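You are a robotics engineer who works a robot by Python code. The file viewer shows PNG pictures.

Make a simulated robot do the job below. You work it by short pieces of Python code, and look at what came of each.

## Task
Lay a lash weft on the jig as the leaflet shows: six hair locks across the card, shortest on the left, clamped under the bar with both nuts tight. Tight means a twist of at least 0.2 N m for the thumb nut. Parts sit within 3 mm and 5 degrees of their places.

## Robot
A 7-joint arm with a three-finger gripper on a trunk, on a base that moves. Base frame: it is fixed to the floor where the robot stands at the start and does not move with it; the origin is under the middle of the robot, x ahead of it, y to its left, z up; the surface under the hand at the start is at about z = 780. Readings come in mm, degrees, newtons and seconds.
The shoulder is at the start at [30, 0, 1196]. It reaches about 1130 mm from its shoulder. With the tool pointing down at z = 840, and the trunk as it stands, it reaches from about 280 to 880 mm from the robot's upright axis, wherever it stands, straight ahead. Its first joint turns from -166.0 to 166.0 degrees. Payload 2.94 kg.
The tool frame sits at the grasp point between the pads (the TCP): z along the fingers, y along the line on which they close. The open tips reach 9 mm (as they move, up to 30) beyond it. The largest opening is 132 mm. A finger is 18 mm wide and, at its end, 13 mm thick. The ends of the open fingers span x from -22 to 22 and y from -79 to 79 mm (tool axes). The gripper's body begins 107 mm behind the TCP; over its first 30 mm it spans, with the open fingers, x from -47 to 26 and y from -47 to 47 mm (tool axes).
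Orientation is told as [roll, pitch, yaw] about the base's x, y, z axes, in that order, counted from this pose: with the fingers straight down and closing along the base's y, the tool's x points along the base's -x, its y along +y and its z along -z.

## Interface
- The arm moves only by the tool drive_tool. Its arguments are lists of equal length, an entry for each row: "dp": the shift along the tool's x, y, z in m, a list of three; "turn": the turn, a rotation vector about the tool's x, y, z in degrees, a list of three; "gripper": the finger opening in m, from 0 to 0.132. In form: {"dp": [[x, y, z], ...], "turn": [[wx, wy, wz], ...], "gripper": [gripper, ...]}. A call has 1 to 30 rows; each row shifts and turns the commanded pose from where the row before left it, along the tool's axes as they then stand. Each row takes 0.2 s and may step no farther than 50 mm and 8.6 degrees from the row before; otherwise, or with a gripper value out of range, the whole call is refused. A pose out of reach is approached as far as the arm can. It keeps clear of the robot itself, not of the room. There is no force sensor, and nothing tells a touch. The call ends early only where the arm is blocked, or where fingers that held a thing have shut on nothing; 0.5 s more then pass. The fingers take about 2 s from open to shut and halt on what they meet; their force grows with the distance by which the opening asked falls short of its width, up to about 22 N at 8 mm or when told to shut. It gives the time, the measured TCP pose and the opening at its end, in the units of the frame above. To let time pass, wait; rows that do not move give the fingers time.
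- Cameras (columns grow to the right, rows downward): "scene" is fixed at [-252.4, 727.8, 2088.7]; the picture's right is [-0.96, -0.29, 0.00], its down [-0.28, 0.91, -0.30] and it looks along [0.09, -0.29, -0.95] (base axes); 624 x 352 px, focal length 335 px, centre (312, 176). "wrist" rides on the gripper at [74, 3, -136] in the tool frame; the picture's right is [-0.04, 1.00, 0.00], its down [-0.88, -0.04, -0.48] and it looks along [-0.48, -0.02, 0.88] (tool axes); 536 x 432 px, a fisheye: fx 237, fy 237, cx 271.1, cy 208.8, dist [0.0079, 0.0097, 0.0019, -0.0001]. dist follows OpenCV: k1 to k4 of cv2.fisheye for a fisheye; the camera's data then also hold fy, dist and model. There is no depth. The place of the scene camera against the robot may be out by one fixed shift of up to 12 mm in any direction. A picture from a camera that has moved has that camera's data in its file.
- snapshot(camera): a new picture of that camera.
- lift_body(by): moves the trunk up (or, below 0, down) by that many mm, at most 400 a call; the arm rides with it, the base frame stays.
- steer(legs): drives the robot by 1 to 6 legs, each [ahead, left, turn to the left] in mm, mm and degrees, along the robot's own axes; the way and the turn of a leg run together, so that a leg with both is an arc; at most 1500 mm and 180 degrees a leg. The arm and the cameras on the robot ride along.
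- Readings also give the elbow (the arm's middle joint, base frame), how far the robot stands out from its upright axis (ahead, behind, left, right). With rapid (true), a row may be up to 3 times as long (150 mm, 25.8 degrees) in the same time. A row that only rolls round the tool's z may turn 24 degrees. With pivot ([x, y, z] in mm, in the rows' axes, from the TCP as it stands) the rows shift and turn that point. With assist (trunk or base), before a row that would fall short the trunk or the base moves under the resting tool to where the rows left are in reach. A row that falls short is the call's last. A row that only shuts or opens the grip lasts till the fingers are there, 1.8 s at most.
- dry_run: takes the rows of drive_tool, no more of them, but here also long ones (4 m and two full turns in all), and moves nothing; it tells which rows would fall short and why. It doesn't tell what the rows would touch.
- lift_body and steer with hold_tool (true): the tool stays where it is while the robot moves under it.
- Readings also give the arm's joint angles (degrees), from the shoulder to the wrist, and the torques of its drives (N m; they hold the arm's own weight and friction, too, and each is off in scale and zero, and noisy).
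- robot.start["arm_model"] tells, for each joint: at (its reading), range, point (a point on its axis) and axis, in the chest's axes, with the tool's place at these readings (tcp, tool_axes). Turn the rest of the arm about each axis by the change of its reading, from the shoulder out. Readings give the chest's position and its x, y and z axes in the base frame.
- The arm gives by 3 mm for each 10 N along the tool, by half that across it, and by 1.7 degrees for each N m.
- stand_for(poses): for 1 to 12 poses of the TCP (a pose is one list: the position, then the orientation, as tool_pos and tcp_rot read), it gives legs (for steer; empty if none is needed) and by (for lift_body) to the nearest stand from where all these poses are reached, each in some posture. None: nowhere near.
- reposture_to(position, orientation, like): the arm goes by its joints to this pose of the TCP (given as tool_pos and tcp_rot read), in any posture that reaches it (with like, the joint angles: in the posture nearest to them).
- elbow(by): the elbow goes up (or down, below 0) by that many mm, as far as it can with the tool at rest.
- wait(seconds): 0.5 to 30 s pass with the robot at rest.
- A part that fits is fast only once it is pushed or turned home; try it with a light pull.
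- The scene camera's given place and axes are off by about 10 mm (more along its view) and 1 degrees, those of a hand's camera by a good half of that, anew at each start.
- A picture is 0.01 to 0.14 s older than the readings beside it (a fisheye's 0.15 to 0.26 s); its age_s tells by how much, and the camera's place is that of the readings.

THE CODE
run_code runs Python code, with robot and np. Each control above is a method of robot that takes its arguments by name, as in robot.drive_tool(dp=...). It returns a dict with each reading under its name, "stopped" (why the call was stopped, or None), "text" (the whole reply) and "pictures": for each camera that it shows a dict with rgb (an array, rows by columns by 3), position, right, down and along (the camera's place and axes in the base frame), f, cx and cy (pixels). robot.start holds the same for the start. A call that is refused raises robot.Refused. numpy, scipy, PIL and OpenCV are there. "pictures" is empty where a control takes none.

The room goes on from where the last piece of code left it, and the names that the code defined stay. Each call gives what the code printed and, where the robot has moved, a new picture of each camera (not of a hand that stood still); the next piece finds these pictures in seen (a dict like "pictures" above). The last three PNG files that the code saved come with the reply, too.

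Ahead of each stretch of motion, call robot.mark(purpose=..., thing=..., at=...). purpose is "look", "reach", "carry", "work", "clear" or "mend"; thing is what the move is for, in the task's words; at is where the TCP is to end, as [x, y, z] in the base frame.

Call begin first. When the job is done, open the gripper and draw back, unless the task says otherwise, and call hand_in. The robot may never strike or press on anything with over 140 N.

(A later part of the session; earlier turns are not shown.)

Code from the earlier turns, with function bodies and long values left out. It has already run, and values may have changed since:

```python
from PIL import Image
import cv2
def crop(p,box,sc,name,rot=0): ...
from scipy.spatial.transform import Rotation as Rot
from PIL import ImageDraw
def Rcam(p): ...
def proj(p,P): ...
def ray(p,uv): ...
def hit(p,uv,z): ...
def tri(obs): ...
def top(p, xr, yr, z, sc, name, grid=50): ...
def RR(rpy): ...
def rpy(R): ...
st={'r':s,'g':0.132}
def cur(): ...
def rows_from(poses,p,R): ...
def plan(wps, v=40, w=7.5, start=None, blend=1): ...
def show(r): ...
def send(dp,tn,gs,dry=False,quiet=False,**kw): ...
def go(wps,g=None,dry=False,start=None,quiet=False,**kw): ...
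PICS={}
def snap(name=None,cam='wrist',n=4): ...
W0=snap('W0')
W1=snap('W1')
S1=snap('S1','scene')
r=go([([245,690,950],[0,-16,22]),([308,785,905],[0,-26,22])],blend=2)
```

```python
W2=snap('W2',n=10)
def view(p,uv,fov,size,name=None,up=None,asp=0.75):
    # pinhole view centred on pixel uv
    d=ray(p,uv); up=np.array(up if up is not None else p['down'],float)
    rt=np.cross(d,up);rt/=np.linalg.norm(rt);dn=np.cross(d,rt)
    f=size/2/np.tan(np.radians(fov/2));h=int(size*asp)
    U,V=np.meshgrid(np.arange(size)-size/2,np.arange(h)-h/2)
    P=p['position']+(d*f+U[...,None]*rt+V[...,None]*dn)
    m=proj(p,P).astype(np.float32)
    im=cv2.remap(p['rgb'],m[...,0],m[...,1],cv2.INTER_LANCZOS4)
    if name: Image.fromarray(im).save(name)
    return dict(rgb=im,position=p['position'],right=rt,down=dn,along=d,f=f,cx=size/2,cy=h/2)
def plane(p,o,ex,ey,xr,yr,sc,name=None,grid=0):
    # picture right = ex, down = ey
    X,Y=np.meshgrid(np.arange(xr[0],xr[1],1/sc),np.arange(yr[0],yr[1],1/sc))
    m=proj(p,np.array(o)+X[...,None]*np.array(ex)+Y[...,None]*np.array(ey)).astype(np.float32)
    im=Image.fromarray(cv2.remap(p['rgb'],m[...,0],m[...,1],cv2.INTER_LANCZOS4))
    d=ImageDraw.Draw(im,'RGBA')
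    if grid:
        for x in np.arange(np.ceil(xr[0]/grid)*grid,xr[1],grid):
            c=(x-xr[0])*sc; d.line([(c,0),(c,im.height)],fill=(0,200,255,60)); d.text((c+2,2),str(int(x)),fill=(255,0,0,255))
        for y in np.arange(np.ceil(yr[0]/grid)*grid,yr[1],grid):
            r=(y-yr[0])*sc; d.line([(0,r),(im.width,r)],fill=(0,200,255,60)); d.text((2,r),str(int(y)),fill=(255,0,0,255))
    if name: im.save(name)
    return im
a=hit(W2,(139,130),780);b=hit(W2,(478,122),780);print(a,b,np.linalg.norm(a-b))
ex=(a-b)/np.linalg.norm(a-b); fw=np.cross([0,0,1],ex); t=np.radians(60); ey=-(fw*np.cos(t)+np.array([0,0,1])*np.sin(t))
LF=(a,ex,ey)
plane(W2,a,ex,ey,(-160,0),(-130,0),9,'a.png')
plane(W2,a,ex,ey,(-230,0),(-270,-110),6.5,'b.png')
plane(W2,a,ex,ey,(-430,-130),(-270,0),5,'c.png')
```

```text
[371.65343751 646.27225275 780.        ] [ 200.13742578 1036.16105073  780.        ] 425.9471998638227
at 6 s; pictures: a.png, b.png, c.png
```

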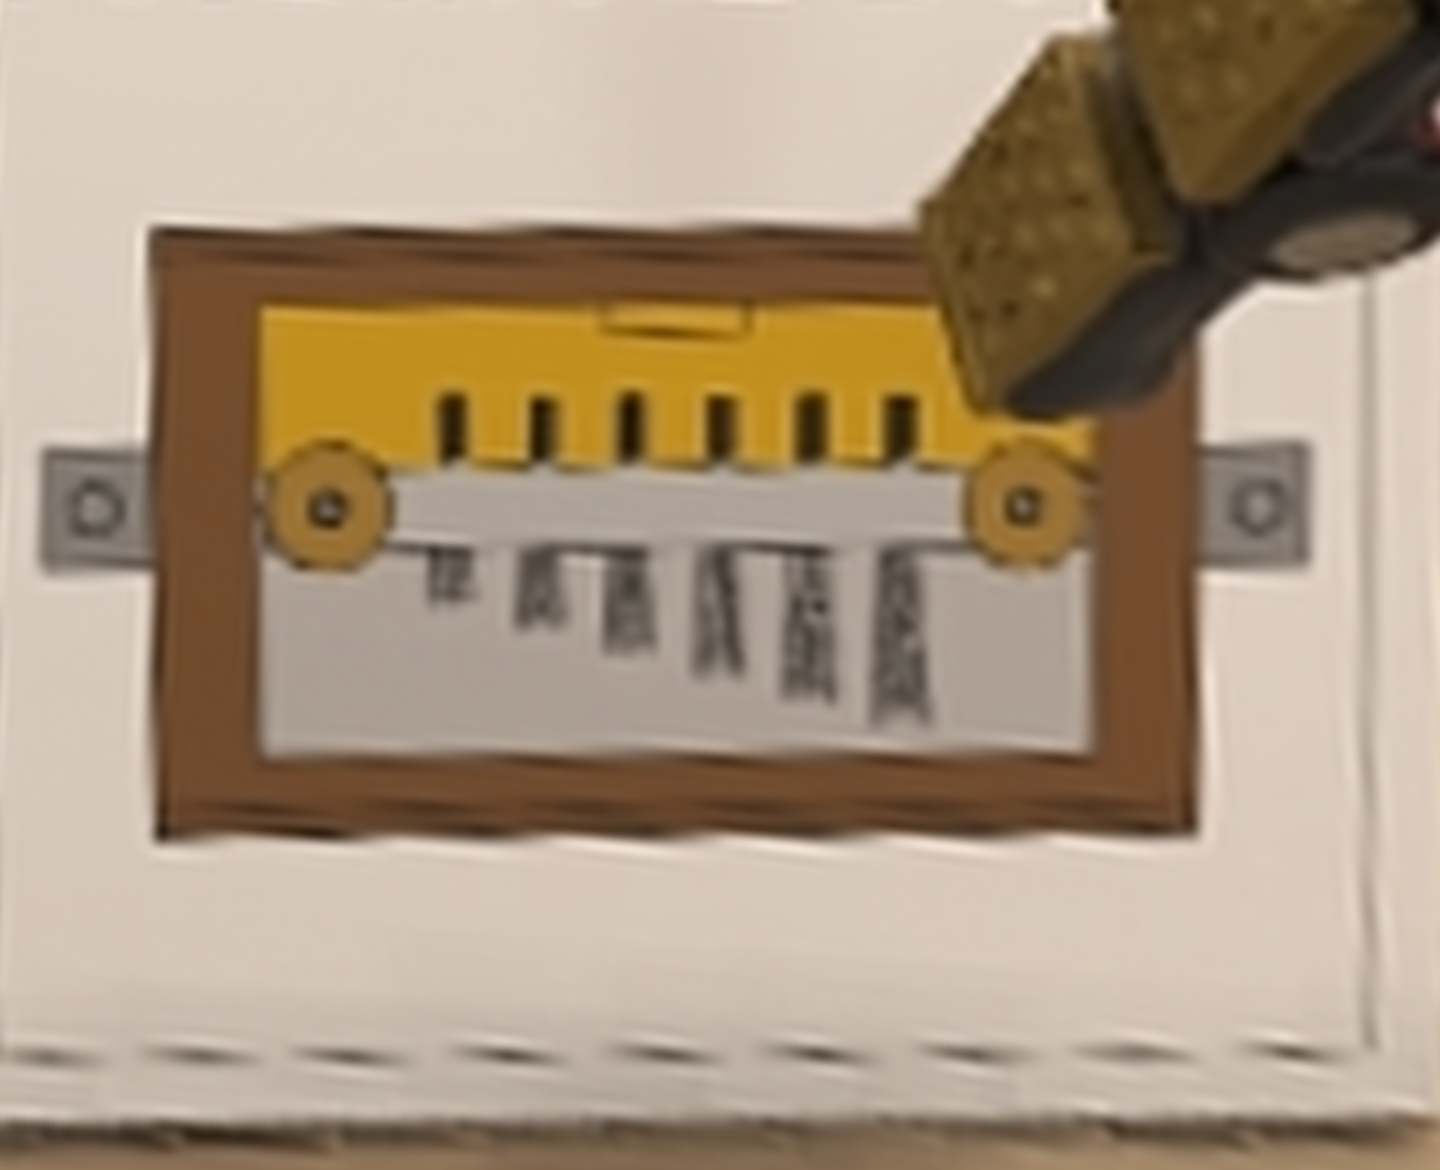

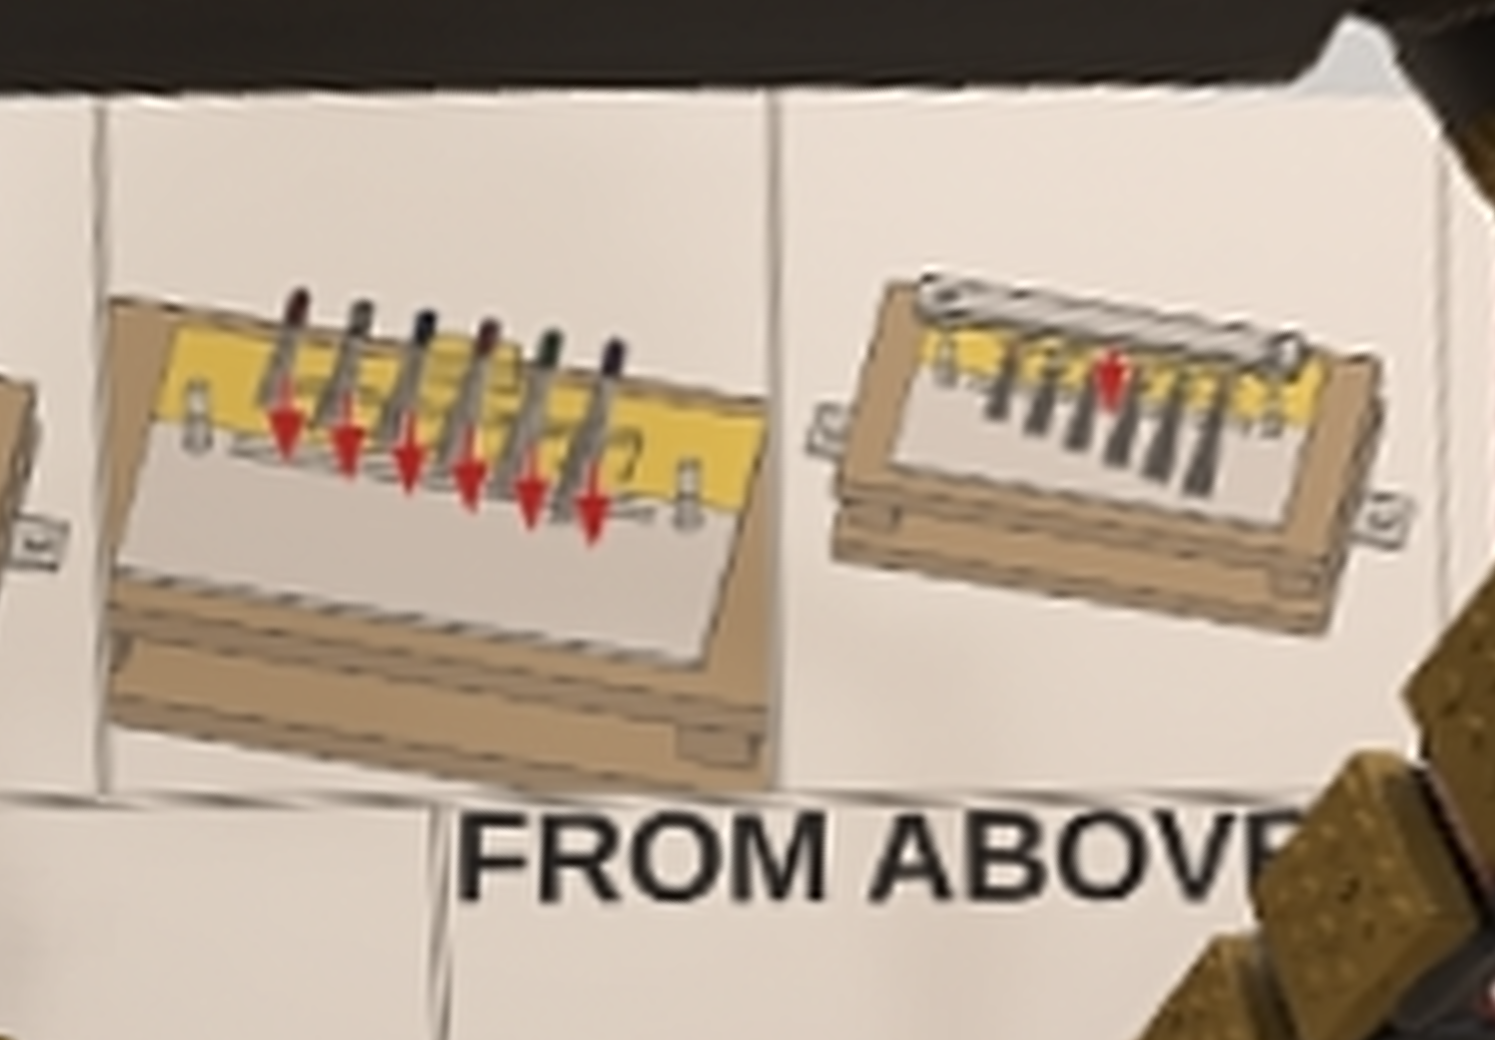

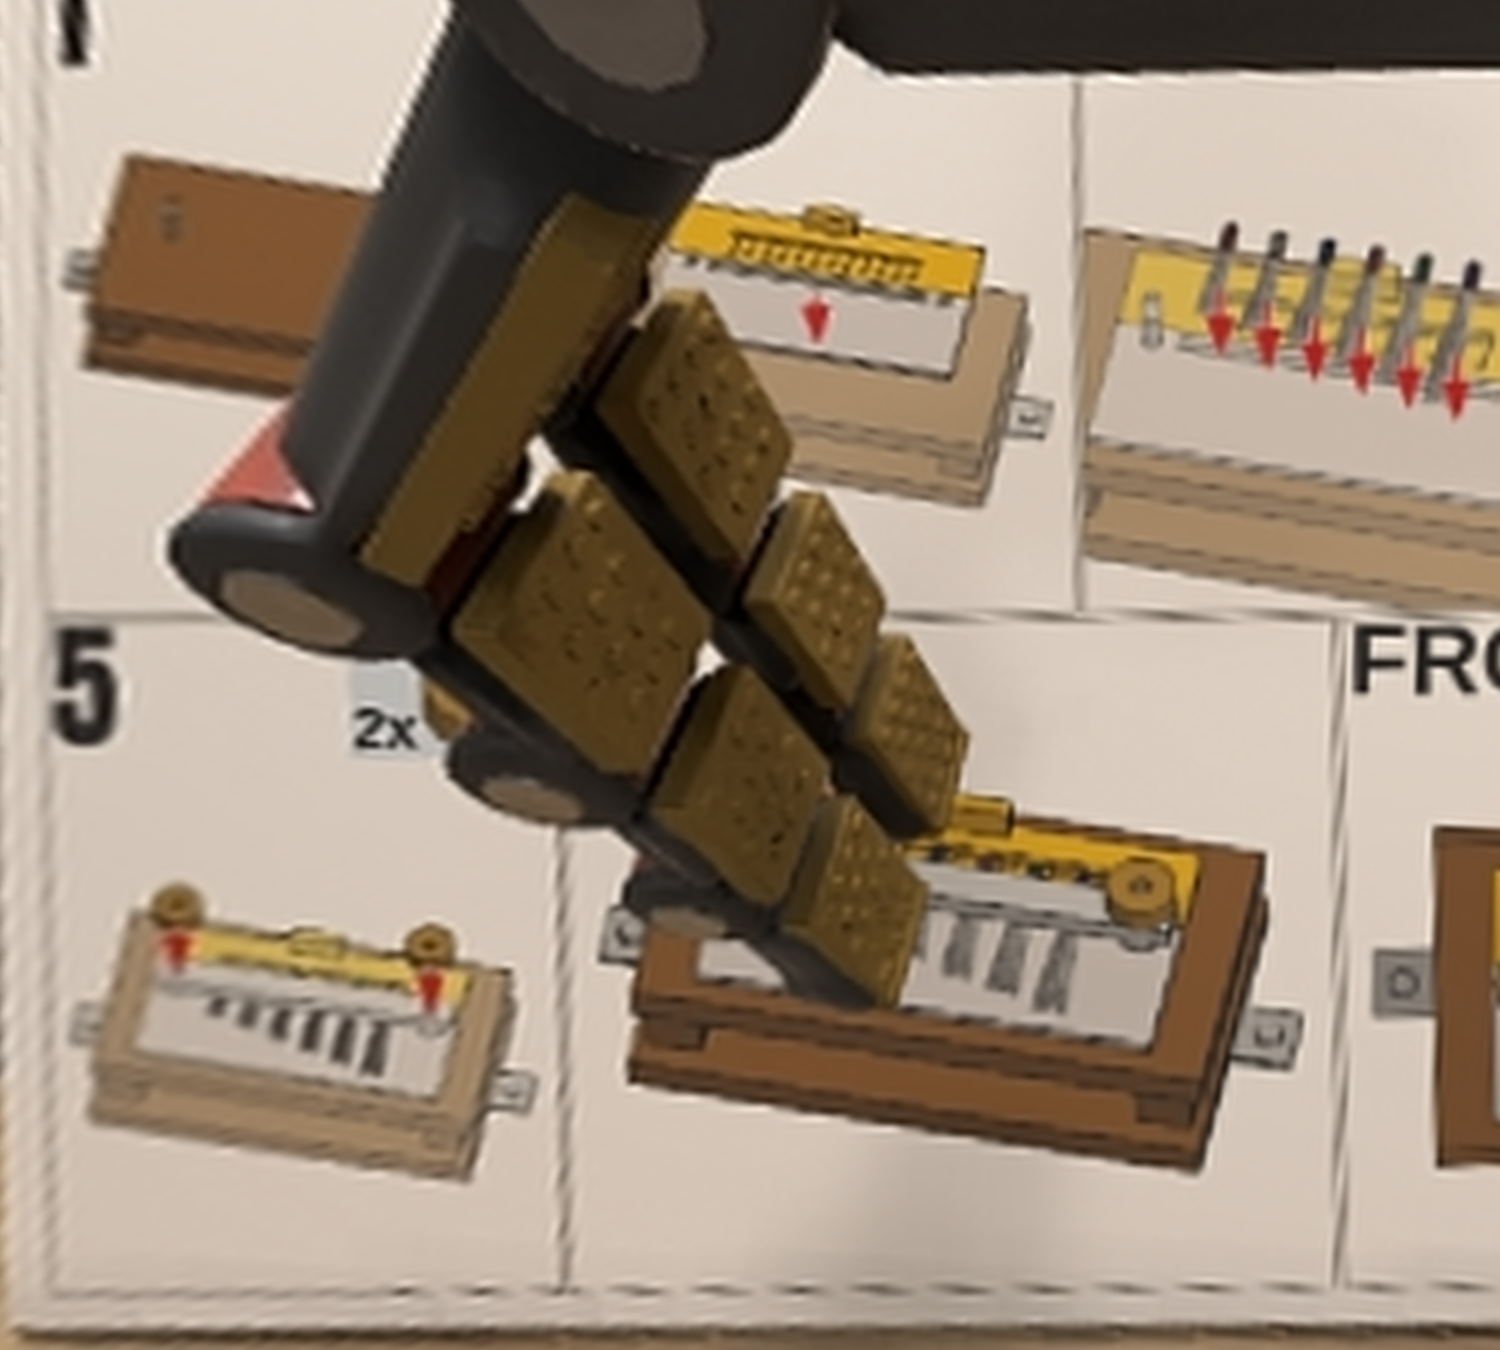

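```python
robot.mark(purpose='reach',thing='card',at=[338,222,815])
r=go([([250,690,925],[0,-10,5]),([248,478,905],[0,0,-68])],g=40,blend=2)
W3=snap('W3')
crop(W3,(0,0,536,432),3,'a.png')
```

```text
t 9.6 pos [249.5, 476.4, 903.4] rot [0.0, 0.1, -68.1] open 40.2 stopped None
   q [-65.3, 14.7, 41.1, 92.4, 0.2, 31.4, 133.2] tau [0.0, -23.12, -20.68, -7.99, -0.3, 0.07, 0.08]
at 10 s; pictures: scene, wrist, a.png
```

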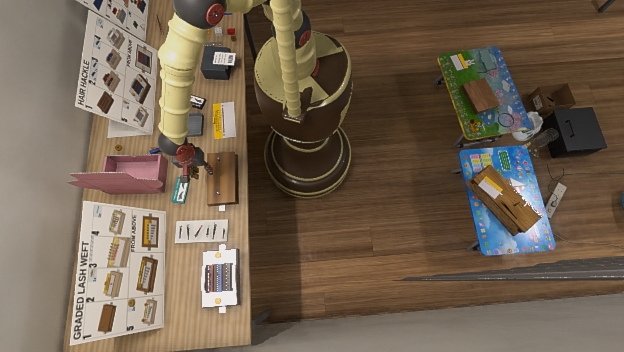

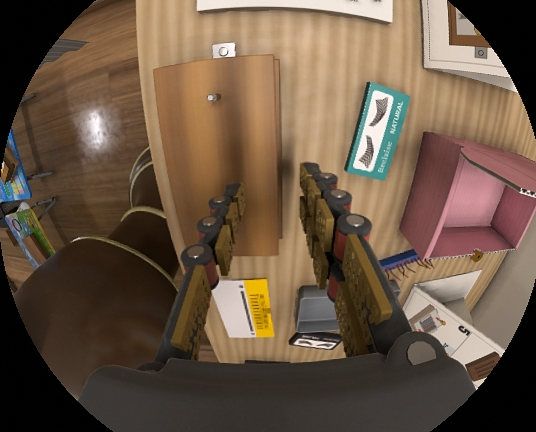

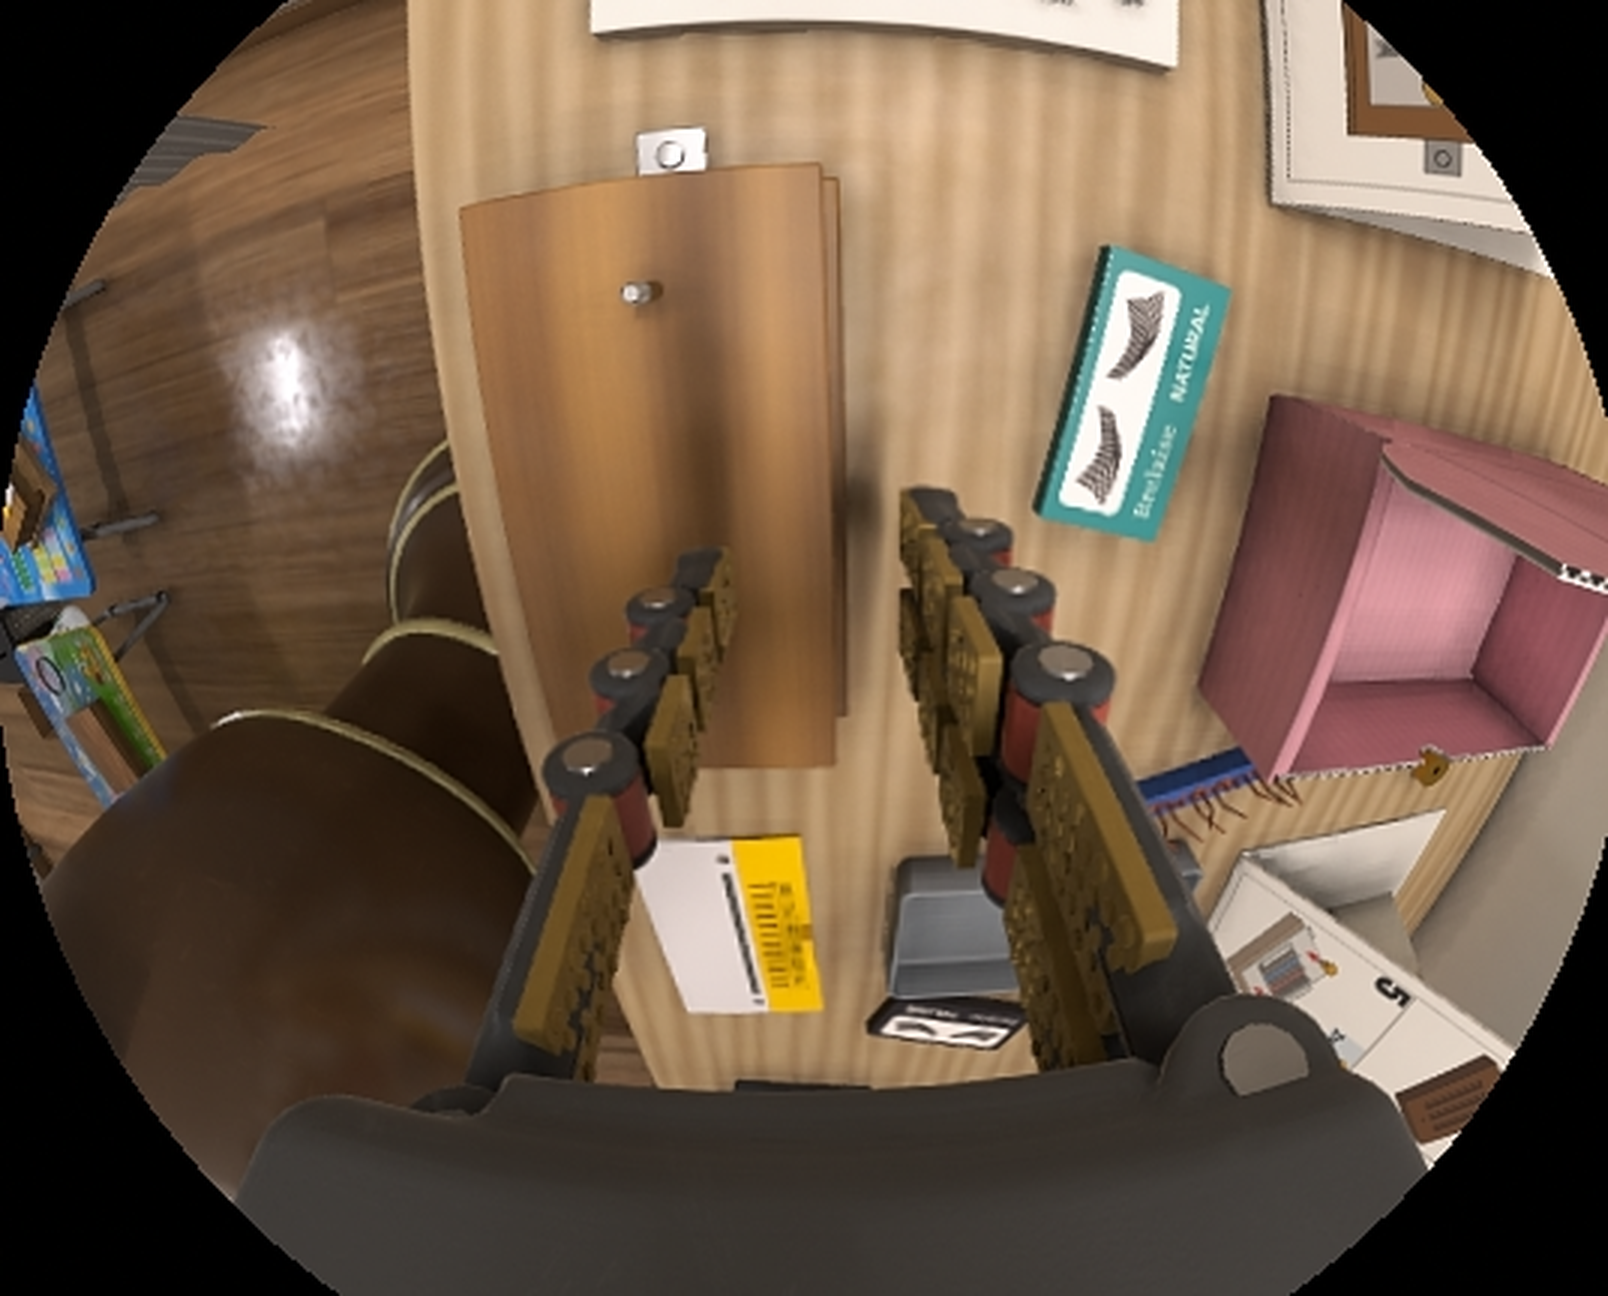

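```python
r=go([([298,335,903],[0,0,-67]),([336,222,860],[0,0,-65.6])],g=24,blend=2)
W4=snap('W4')
crop(W4,(0,0,536,432),3,'a.png')
```

```text
t 11.8 pos [336.5, 223.4, 860.7] rot [0.3, 0.4, -65.8] open 24.5 stopped None
   q [-35.9, 3.7, 50.4, 110.0, 0.9, 15.3, 100.8] tau [-0.27, -15.55, -17.24, -4.99, -0.11, 0.06, 0.04]
at 12 s; pictures: scene, wrist, a.png
```

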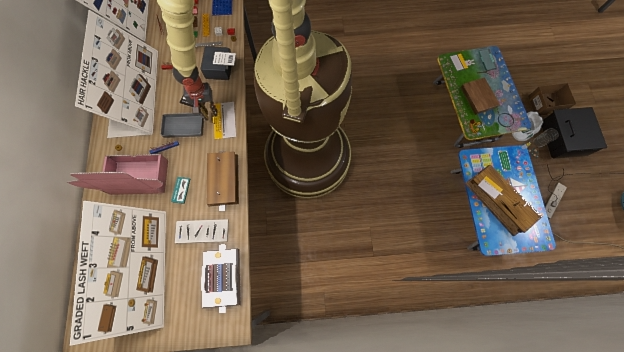

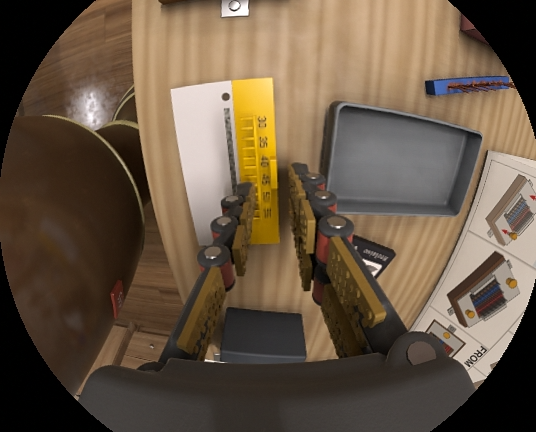

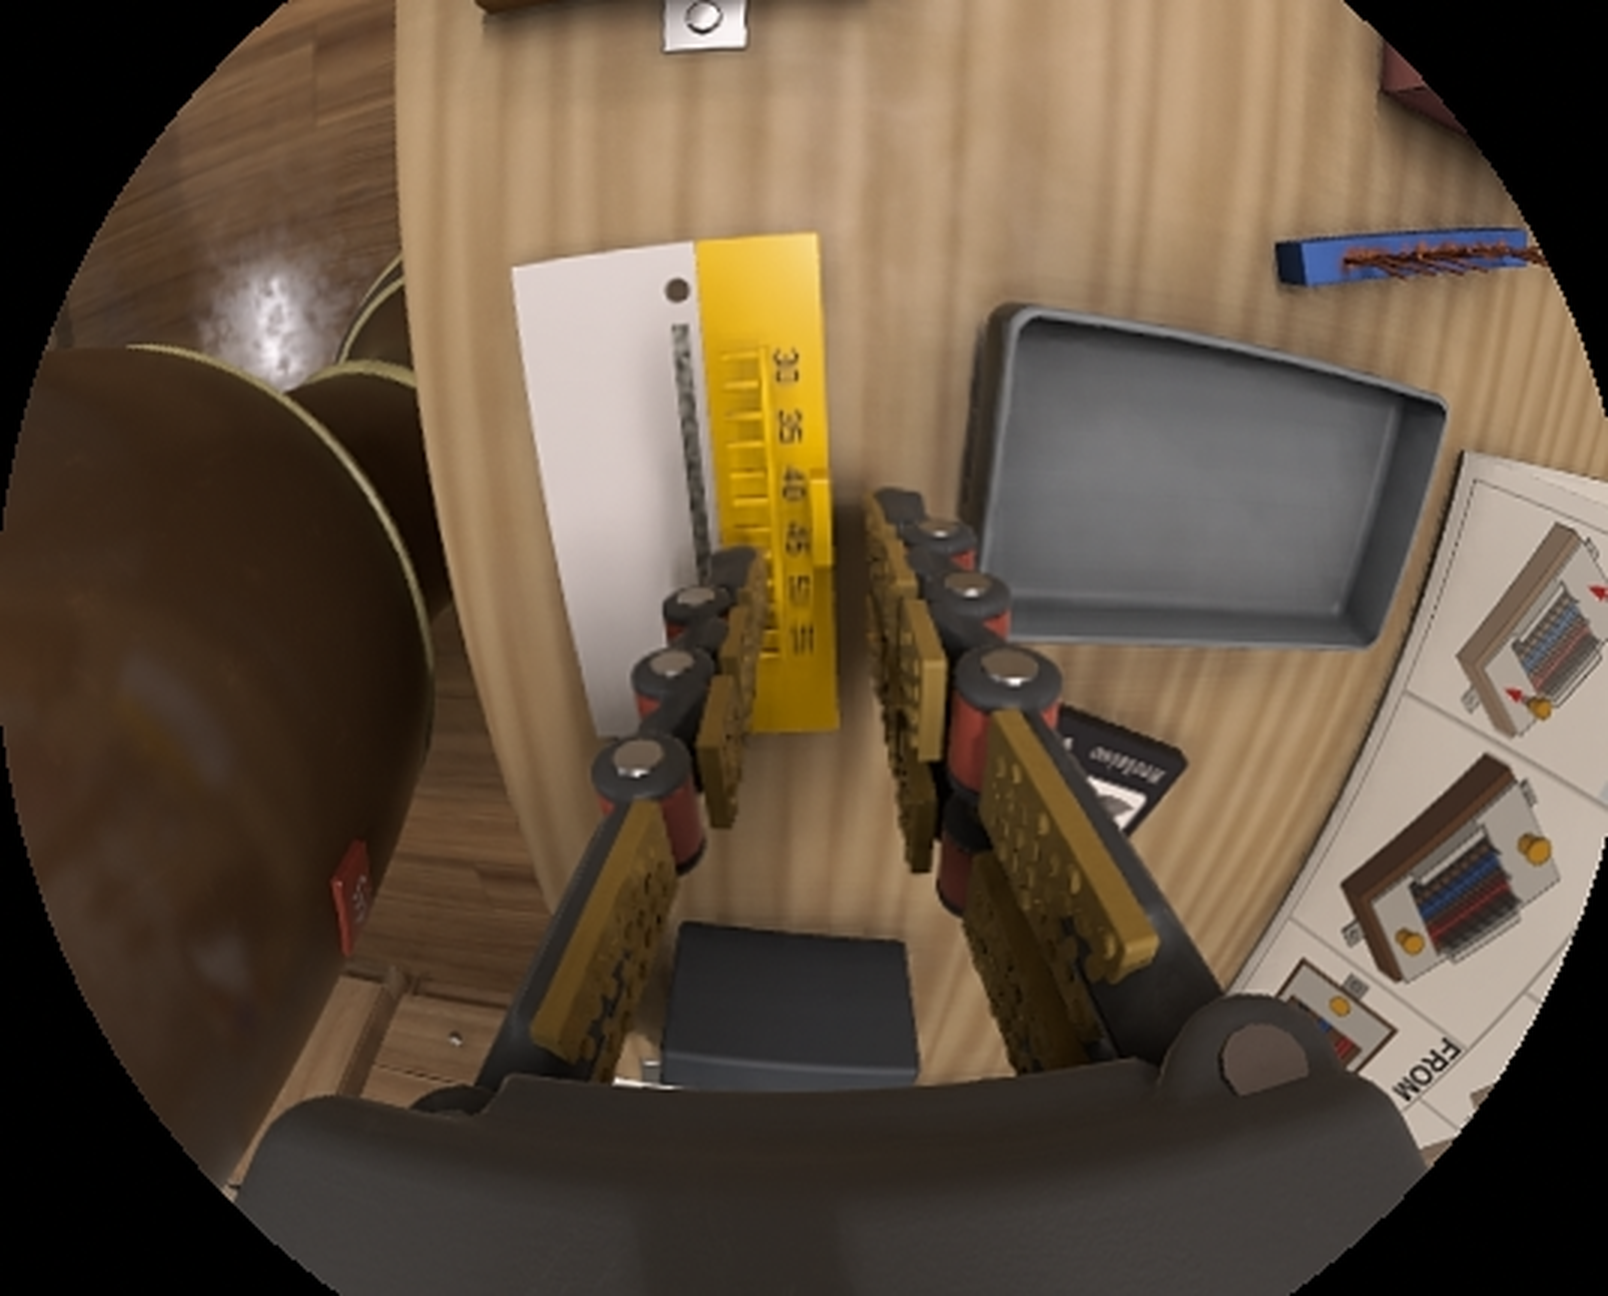

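```python
crop(W0,(0,0,536,432),3,'a.png')
crop(W2,(0,0,536,216),3,'b.png')
for k in ['W0','W1','W2','W3','W4']:
    p=PICS[k];t,R=p['tcp'];print(k,R.T@(p['position']-t),Rot.from_matrix(R.T@Rcam(p)).as_euler('xyz',degrees=True))
```

```text
W0 [  75.27985793    3.26029466 -137.34396044] [-2.85339307e+01  8.53281989e-02  9.25392389e+01]
W1 [  73.30526504    3.50459058 -135.82814864] [-2.83408729e+01 -2.83765830e-02  9.24740068e+01]
W2 [  73.18745205    1.17933724 -136.46045591] [-28.41839169   0.09938918  92.36522666]
W3 [  74.70017304    1.91080462 -137.16983259] [-2.83365423e+01 -3.51283208e-02  9.23735624e+01]
W4 [  75.27544804    3.41731875 -136.16177457] [-28.44654781   0.15929006  92.51053485]
at 12 s; pictures: a.png, b.png
```

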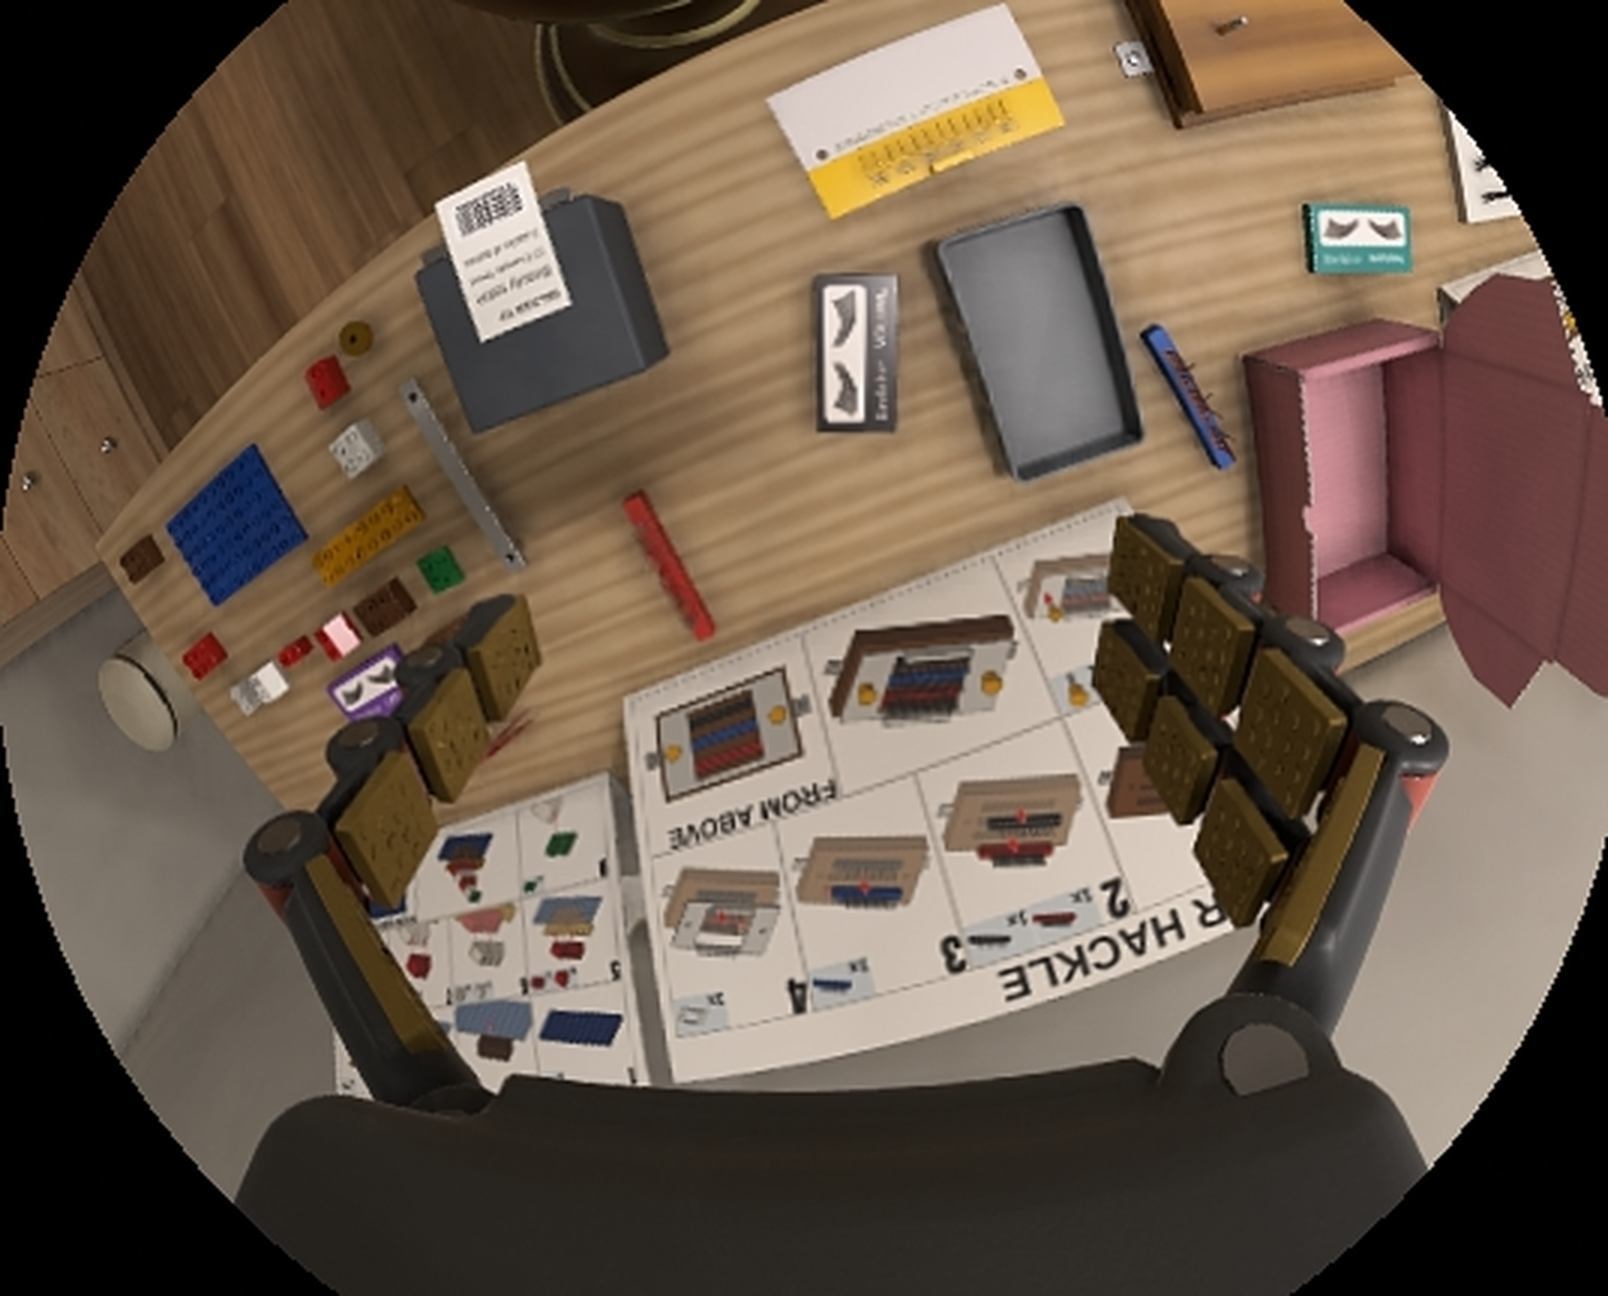

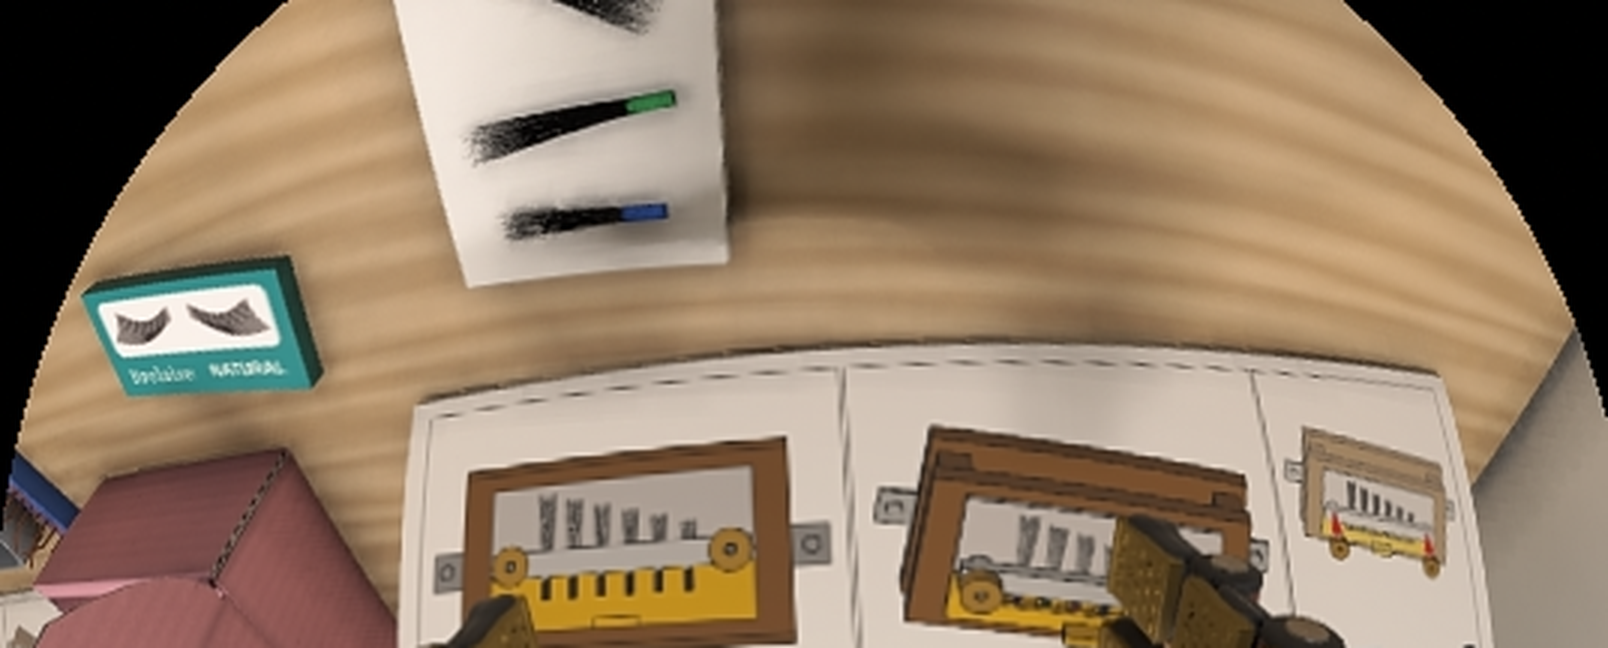

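```python
from scipy.optimize import least_squares
OBS={}
def add(k,sc=3,off=(0,0),**pts):
    for n,uv in pts.items(): OBS[(k,n)]=np.array(uv,float)/sc-0.5+np.array(off)
add('W0',cFL=(1004,3),cFR=(766,100),cBL=(1065,124),cBR=(832,220),cHL=(1020.5,75),cHR=(822.5,155.5),
    tFR=(1312,204),tFL=(1410,205),tBL=(1413,272),tBR=(1318,272),scR=(1133,58),sR=(1243,21),
    shBR=(1469,222),pFR=(1305,371),pBR=(1313,626),pFRb=(1243,355),kFL=(897,274),kFR=(817,274),kBR=(817,432),kBL=(895,432),hkL=(1123,497),hkR=(626,697),jBR=(1200,113),nut2=(357,338),barN=(413,398))
add('W1',cFL=(444,231),cFR=(209,317),cBL=(475,406),cBR=(246,462),cHL=(434.5,333),cHR=(242,391),
    tFR=(813,570),tFL=(1010,598),tBL=(987,682),tBR=(798,657),jFR=(577,190),jFL=(1097,177),jBL=(1087,427),jBR=(603,442),sR=(657,325),sL=(1036,316),
    shFR=(1183,270),pFR=(653,802),pBR=(695,1019),pFRb=(672,720),pFLb=(910,722),lfR=(1040,702),hkR=(141,776),hkL=(514,803),hkLb=(582,966),nut1=(623,936))
add('W2',tFR=(82,296),tFL=(276,268),tBL=(311,388),tBR=(127,395),shBR=(468,288),lfR=(415,405),pFLb=(286,448),pFRb=(106,478),pFR=(34,586))
add('W3',cBL=(800,837),cBR=(823,1011),cFR=(688,1012),cHL=(723,859),cHR=(758,1000),tFR=(1113,246),tFL=(1113,246),
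    jFL=(460,209),jBL=(820,163),jBR=(834,765),sL=(632,293),shFR=(592,32),shBR=(1176,67),lfR=(1272,205),pFLb=(1272,397),pFRb=(1199,688),pFR=(1275,781),pBR=(1549,746),hkL=(1243,851),hkLb=(1446,811),nut1=(1435,769))
add('W3',tFL=(1113,246),tBL=(1230,289),tBR=(1155,540),tFR=(1043,514))
add('W4',cFL=(513,268),cBL=(817,234),cBR=(839,731),cHL=(677,290),cFR=(598,737),scR=(703,17),hkL=(1464,452),pFRb=(1383,84))
CAL={'x':np.zeros(6),'d':{}}
def corr(p,x=None,d=None):
    if isinstance(p,str):
        if d is None: d=CAL['d'].get(p)
        p=PICS[p]
    x=CAL['x'] if x is None else x
    R=Rcam(p); q=dict(p); pos=p['position']+R@x[:3]; R=R@Rot.from_rotvec(x[3:],degrees=True).as_matrix()
    if d is not None:
        pos=pos+d[:3]; R=Rot.from_rotvec(d[3:],degrees=True).as_matrix()@R
    q['position']=pos;q['right'],q['down'],q['along']=R.T
    return q
def BA(sp=0.5,sr=0.08,spx=0.35,verbose=True,extra=None):
    ks=sorted({k for k,n in OBS}); ns=sorted({n for k,n in OBS if sum(1 for kk,nn in OBS if nn==n)>1})
    X0=np.array([tri([(corr(k),OBS[(k,n)]) for k in ks if (k,n) in OBS])[0] for n in ns])
    idx={k:[i for i,n in enumerate(ns) if (k,n) in OBS] for k in ks}
    uv={k:np.array([OBS[(k,ns[i])] for i in idx[k]]).reshape(-1,2) for k in ks}
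    def un(z): return z[:6],z[6:6+6*len(ks)].reshape(-1,6),z[6+6*len(ks):].reshape(-1,3)
    def f(z):
        x,d,X=un(z); res=[x[:3]/5,x[3:]/0.6,(d[:,:3]/sp).ravel(),(d[:,3:]/sr).ravel()]
        for j,k in enumerate(ks): res.append(((proj(corr(PICS[k],x,d[j]),X[idx[k]])-uv[k])/spx).ravel())
        if extra: res.append(extra(x,dict(zip(ns,X))))
        return np.concatenate(res)
    sol=least_squares(f,np.r_[CAL['x'],np.zeros(6*len(ks)),X0.ravel()],loss='soft_l1',f_scale=1.5)
    x,d,X=un(sol.x); sd=np.sqrt(np.diag(np.linalg.inv(sol.jac.T@sol.jac)))
    CAL['x']=x;CAL['d']=dict(zip(ks,d));CAL['X']=dict(zip(ns,X))
    print('cost',sol.cost,'x',x.round(2),'sd',sd[:6].round(2))
    if verbose:
        for j,k in enumerate(ks):
            e=proj(corr(k),X[idx[k]])-uv[k]; print(k,d[j].round(2),'rms',np.sqrt((e**2).mean()).round(2),[(ns[i],ee.round(1)) for i,ee in zip(idx[k],e) if np.abs(ee).max()>0.9])
        for n,P,q in zip(ns,X,un(sd)[2]): print(n,P.round(1),q.round(1))
np.set_printoptions(suppress=True,precision=2,linewidth=200)
BA(0.01,0.001,verbose=False);BA()
```

```text
cost 186.18456698998753 x [-2.53  2.19 -7.11 -0.53  0.39 -0.03] sd [0.4  0.77 0.74 0.07 0.07 0.04]
cost 79.95800499548193 x [-1.37  7.11 -8.32 -0.11  0.09 -0.12] sd [0.65 1.63 2.29 0.11 0.12 0.13]
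W0 [ 0.21  0.05  0.13  0.02 -0.17  0.01] rms 0.73 [('pBR', array([1. , 4.2]))]
W1 [ 0.01  0.02 -1.43  0.    0.08 -0.13] rms 0.36 [('pBR', array([ 0.3, -1.3]))]
W2 [-0.16 -0.1   0.08 -0.03  0.   -0.03] rms 0.19 []
W3 [ 0.27  0.27  0.39  0.03 -0.05  0.49] rms 0.27 []
W4 [-0.34 -0.23  0.12 -0.02  0.07 -0.02] rms 0.31 []
cBL [304.7 302.2 798.2] [0.7 0.7 2.8]
cBR [374.5 149.6 798.9] [1.  0.9 2.9]
cFL [222.3 264.9 797.4] [0.8 0.7 2.9]
cFR [291.9 112.  798.7] [1.  1.  2.9]
cHL [273.2 273.  799.1] [0.7 0.7 2.9]
cHR [331.2 145.  798.2] [1. 1. 3.]
hkL [567.1 358.6 795.5] [1.2 1.1 2.9]
hkLb [745.1 429.4 794.4] [6.2 1.8 4.4]
hkR [723.8 -31.1 798.5] [2.6 1.9 3.6]
jBL [213.4 575.2 843.3] [0.7 1.  3.9]
jBR [291.7 381.3 836.9] [0.7 0.8 2.9]
jFL [114.9 535.  844.7] [1.2 0.8 3.7]
lfR [369.4 646.2 800.2] [1.2 0.8 2.9]
nut1 [676.7 456.8 800.4] [5.3 1.5 4.1]
pBR [653.8 518.5 867.7] [3.9 1.3 3.2]
pFLb [407.9 579.  797.9] [1.1 0.9 3. ]
pFR [451.5 450.2 870.7] [0.9 0.9 2.8]
pFRb [452.2 448.3 798.2] [0.9 0.9 2.9]
sL [181.4 525.7 871. ] [0.8 0.7 3.5]
sR [232.8 396.7 865.9] [0.7 0.7 2.9]
scR [250.  353.  796.5] [1.8 2.1 6.6]
shBR [310.  669.3 807.4] [1.  0.7 2.9]
shFR [123.7 603.8 808.4] [1.3 1.3 4.2]
tBL [363.2 604.8 807.5] [1.  0.8 2.9]
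tBR [381.9 503.  807.7] [0.9 0.9 2.9]
tFL [313.5 595.6 806.3] [0.9 0.8 2.9]
tFR [332.7 494.2 806.9] [0.8 0.8 2.9]
at 12 s; pictures: none, as the robot has not moved
```

```python
def zoom(p,box,sc,name=None,gam=1.0,step=5):
    a=(255*(p['rgb'][box[1]:box[3],box[0]:box[2]]/255.)**gam).astype(np.uint8)
    im=Image.fromarray(a).resize((a.shape[1]*sc,a.shape[0]*sc),Image.BICUBIC); d=ImageDraw.Draw(im,'RGBA')
    for x in range(-(-box[0]//step)*step,box[2],step):
        c=(x-box[0]+.5)*sc; d.text((c-8,0),str(x),fill=(255,0,0,255))
        for y in range(-(-box[1]//step)*step,box[3],step):
            r=(y-box[1]+.5)*sc; d.ellipse([c-1,r-1,c+1,r+1],fill=(0,255,255,200))
    for y in range(-(-box[1]//step)*step,box[3],step): d.text((0,(y-box[1]+.5)*sc-5),str(y),fill=(255,0,0,255))
    if name: im.save(name)
    return im
def mosaic(ims,name,cols=2):
    w=max(i.width for i in ims);h=max(i.height for i in ims);rows=-(-len(ims)//cols)
    M=Image.new('RGB',(w*cols,h*rows))
    for j,i in enumerate(ims): M.paste(i,((j%cols)*w,(j//cols)*h))
    M.save(name)
mosaic([zoom(W1,(130,185,190,245),12,gam=.6),zoom(W1,(355,165,425,250),12,gam=.6)],'a.png')
zoom(W3,(205,150,345,235),11,'b.png',gam=.6)
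zoom(W4,(215,145,335,230),12,'c.png',gam=.7)
```

```text
at 12 s; pictures: a.png, b.png, c.png
```

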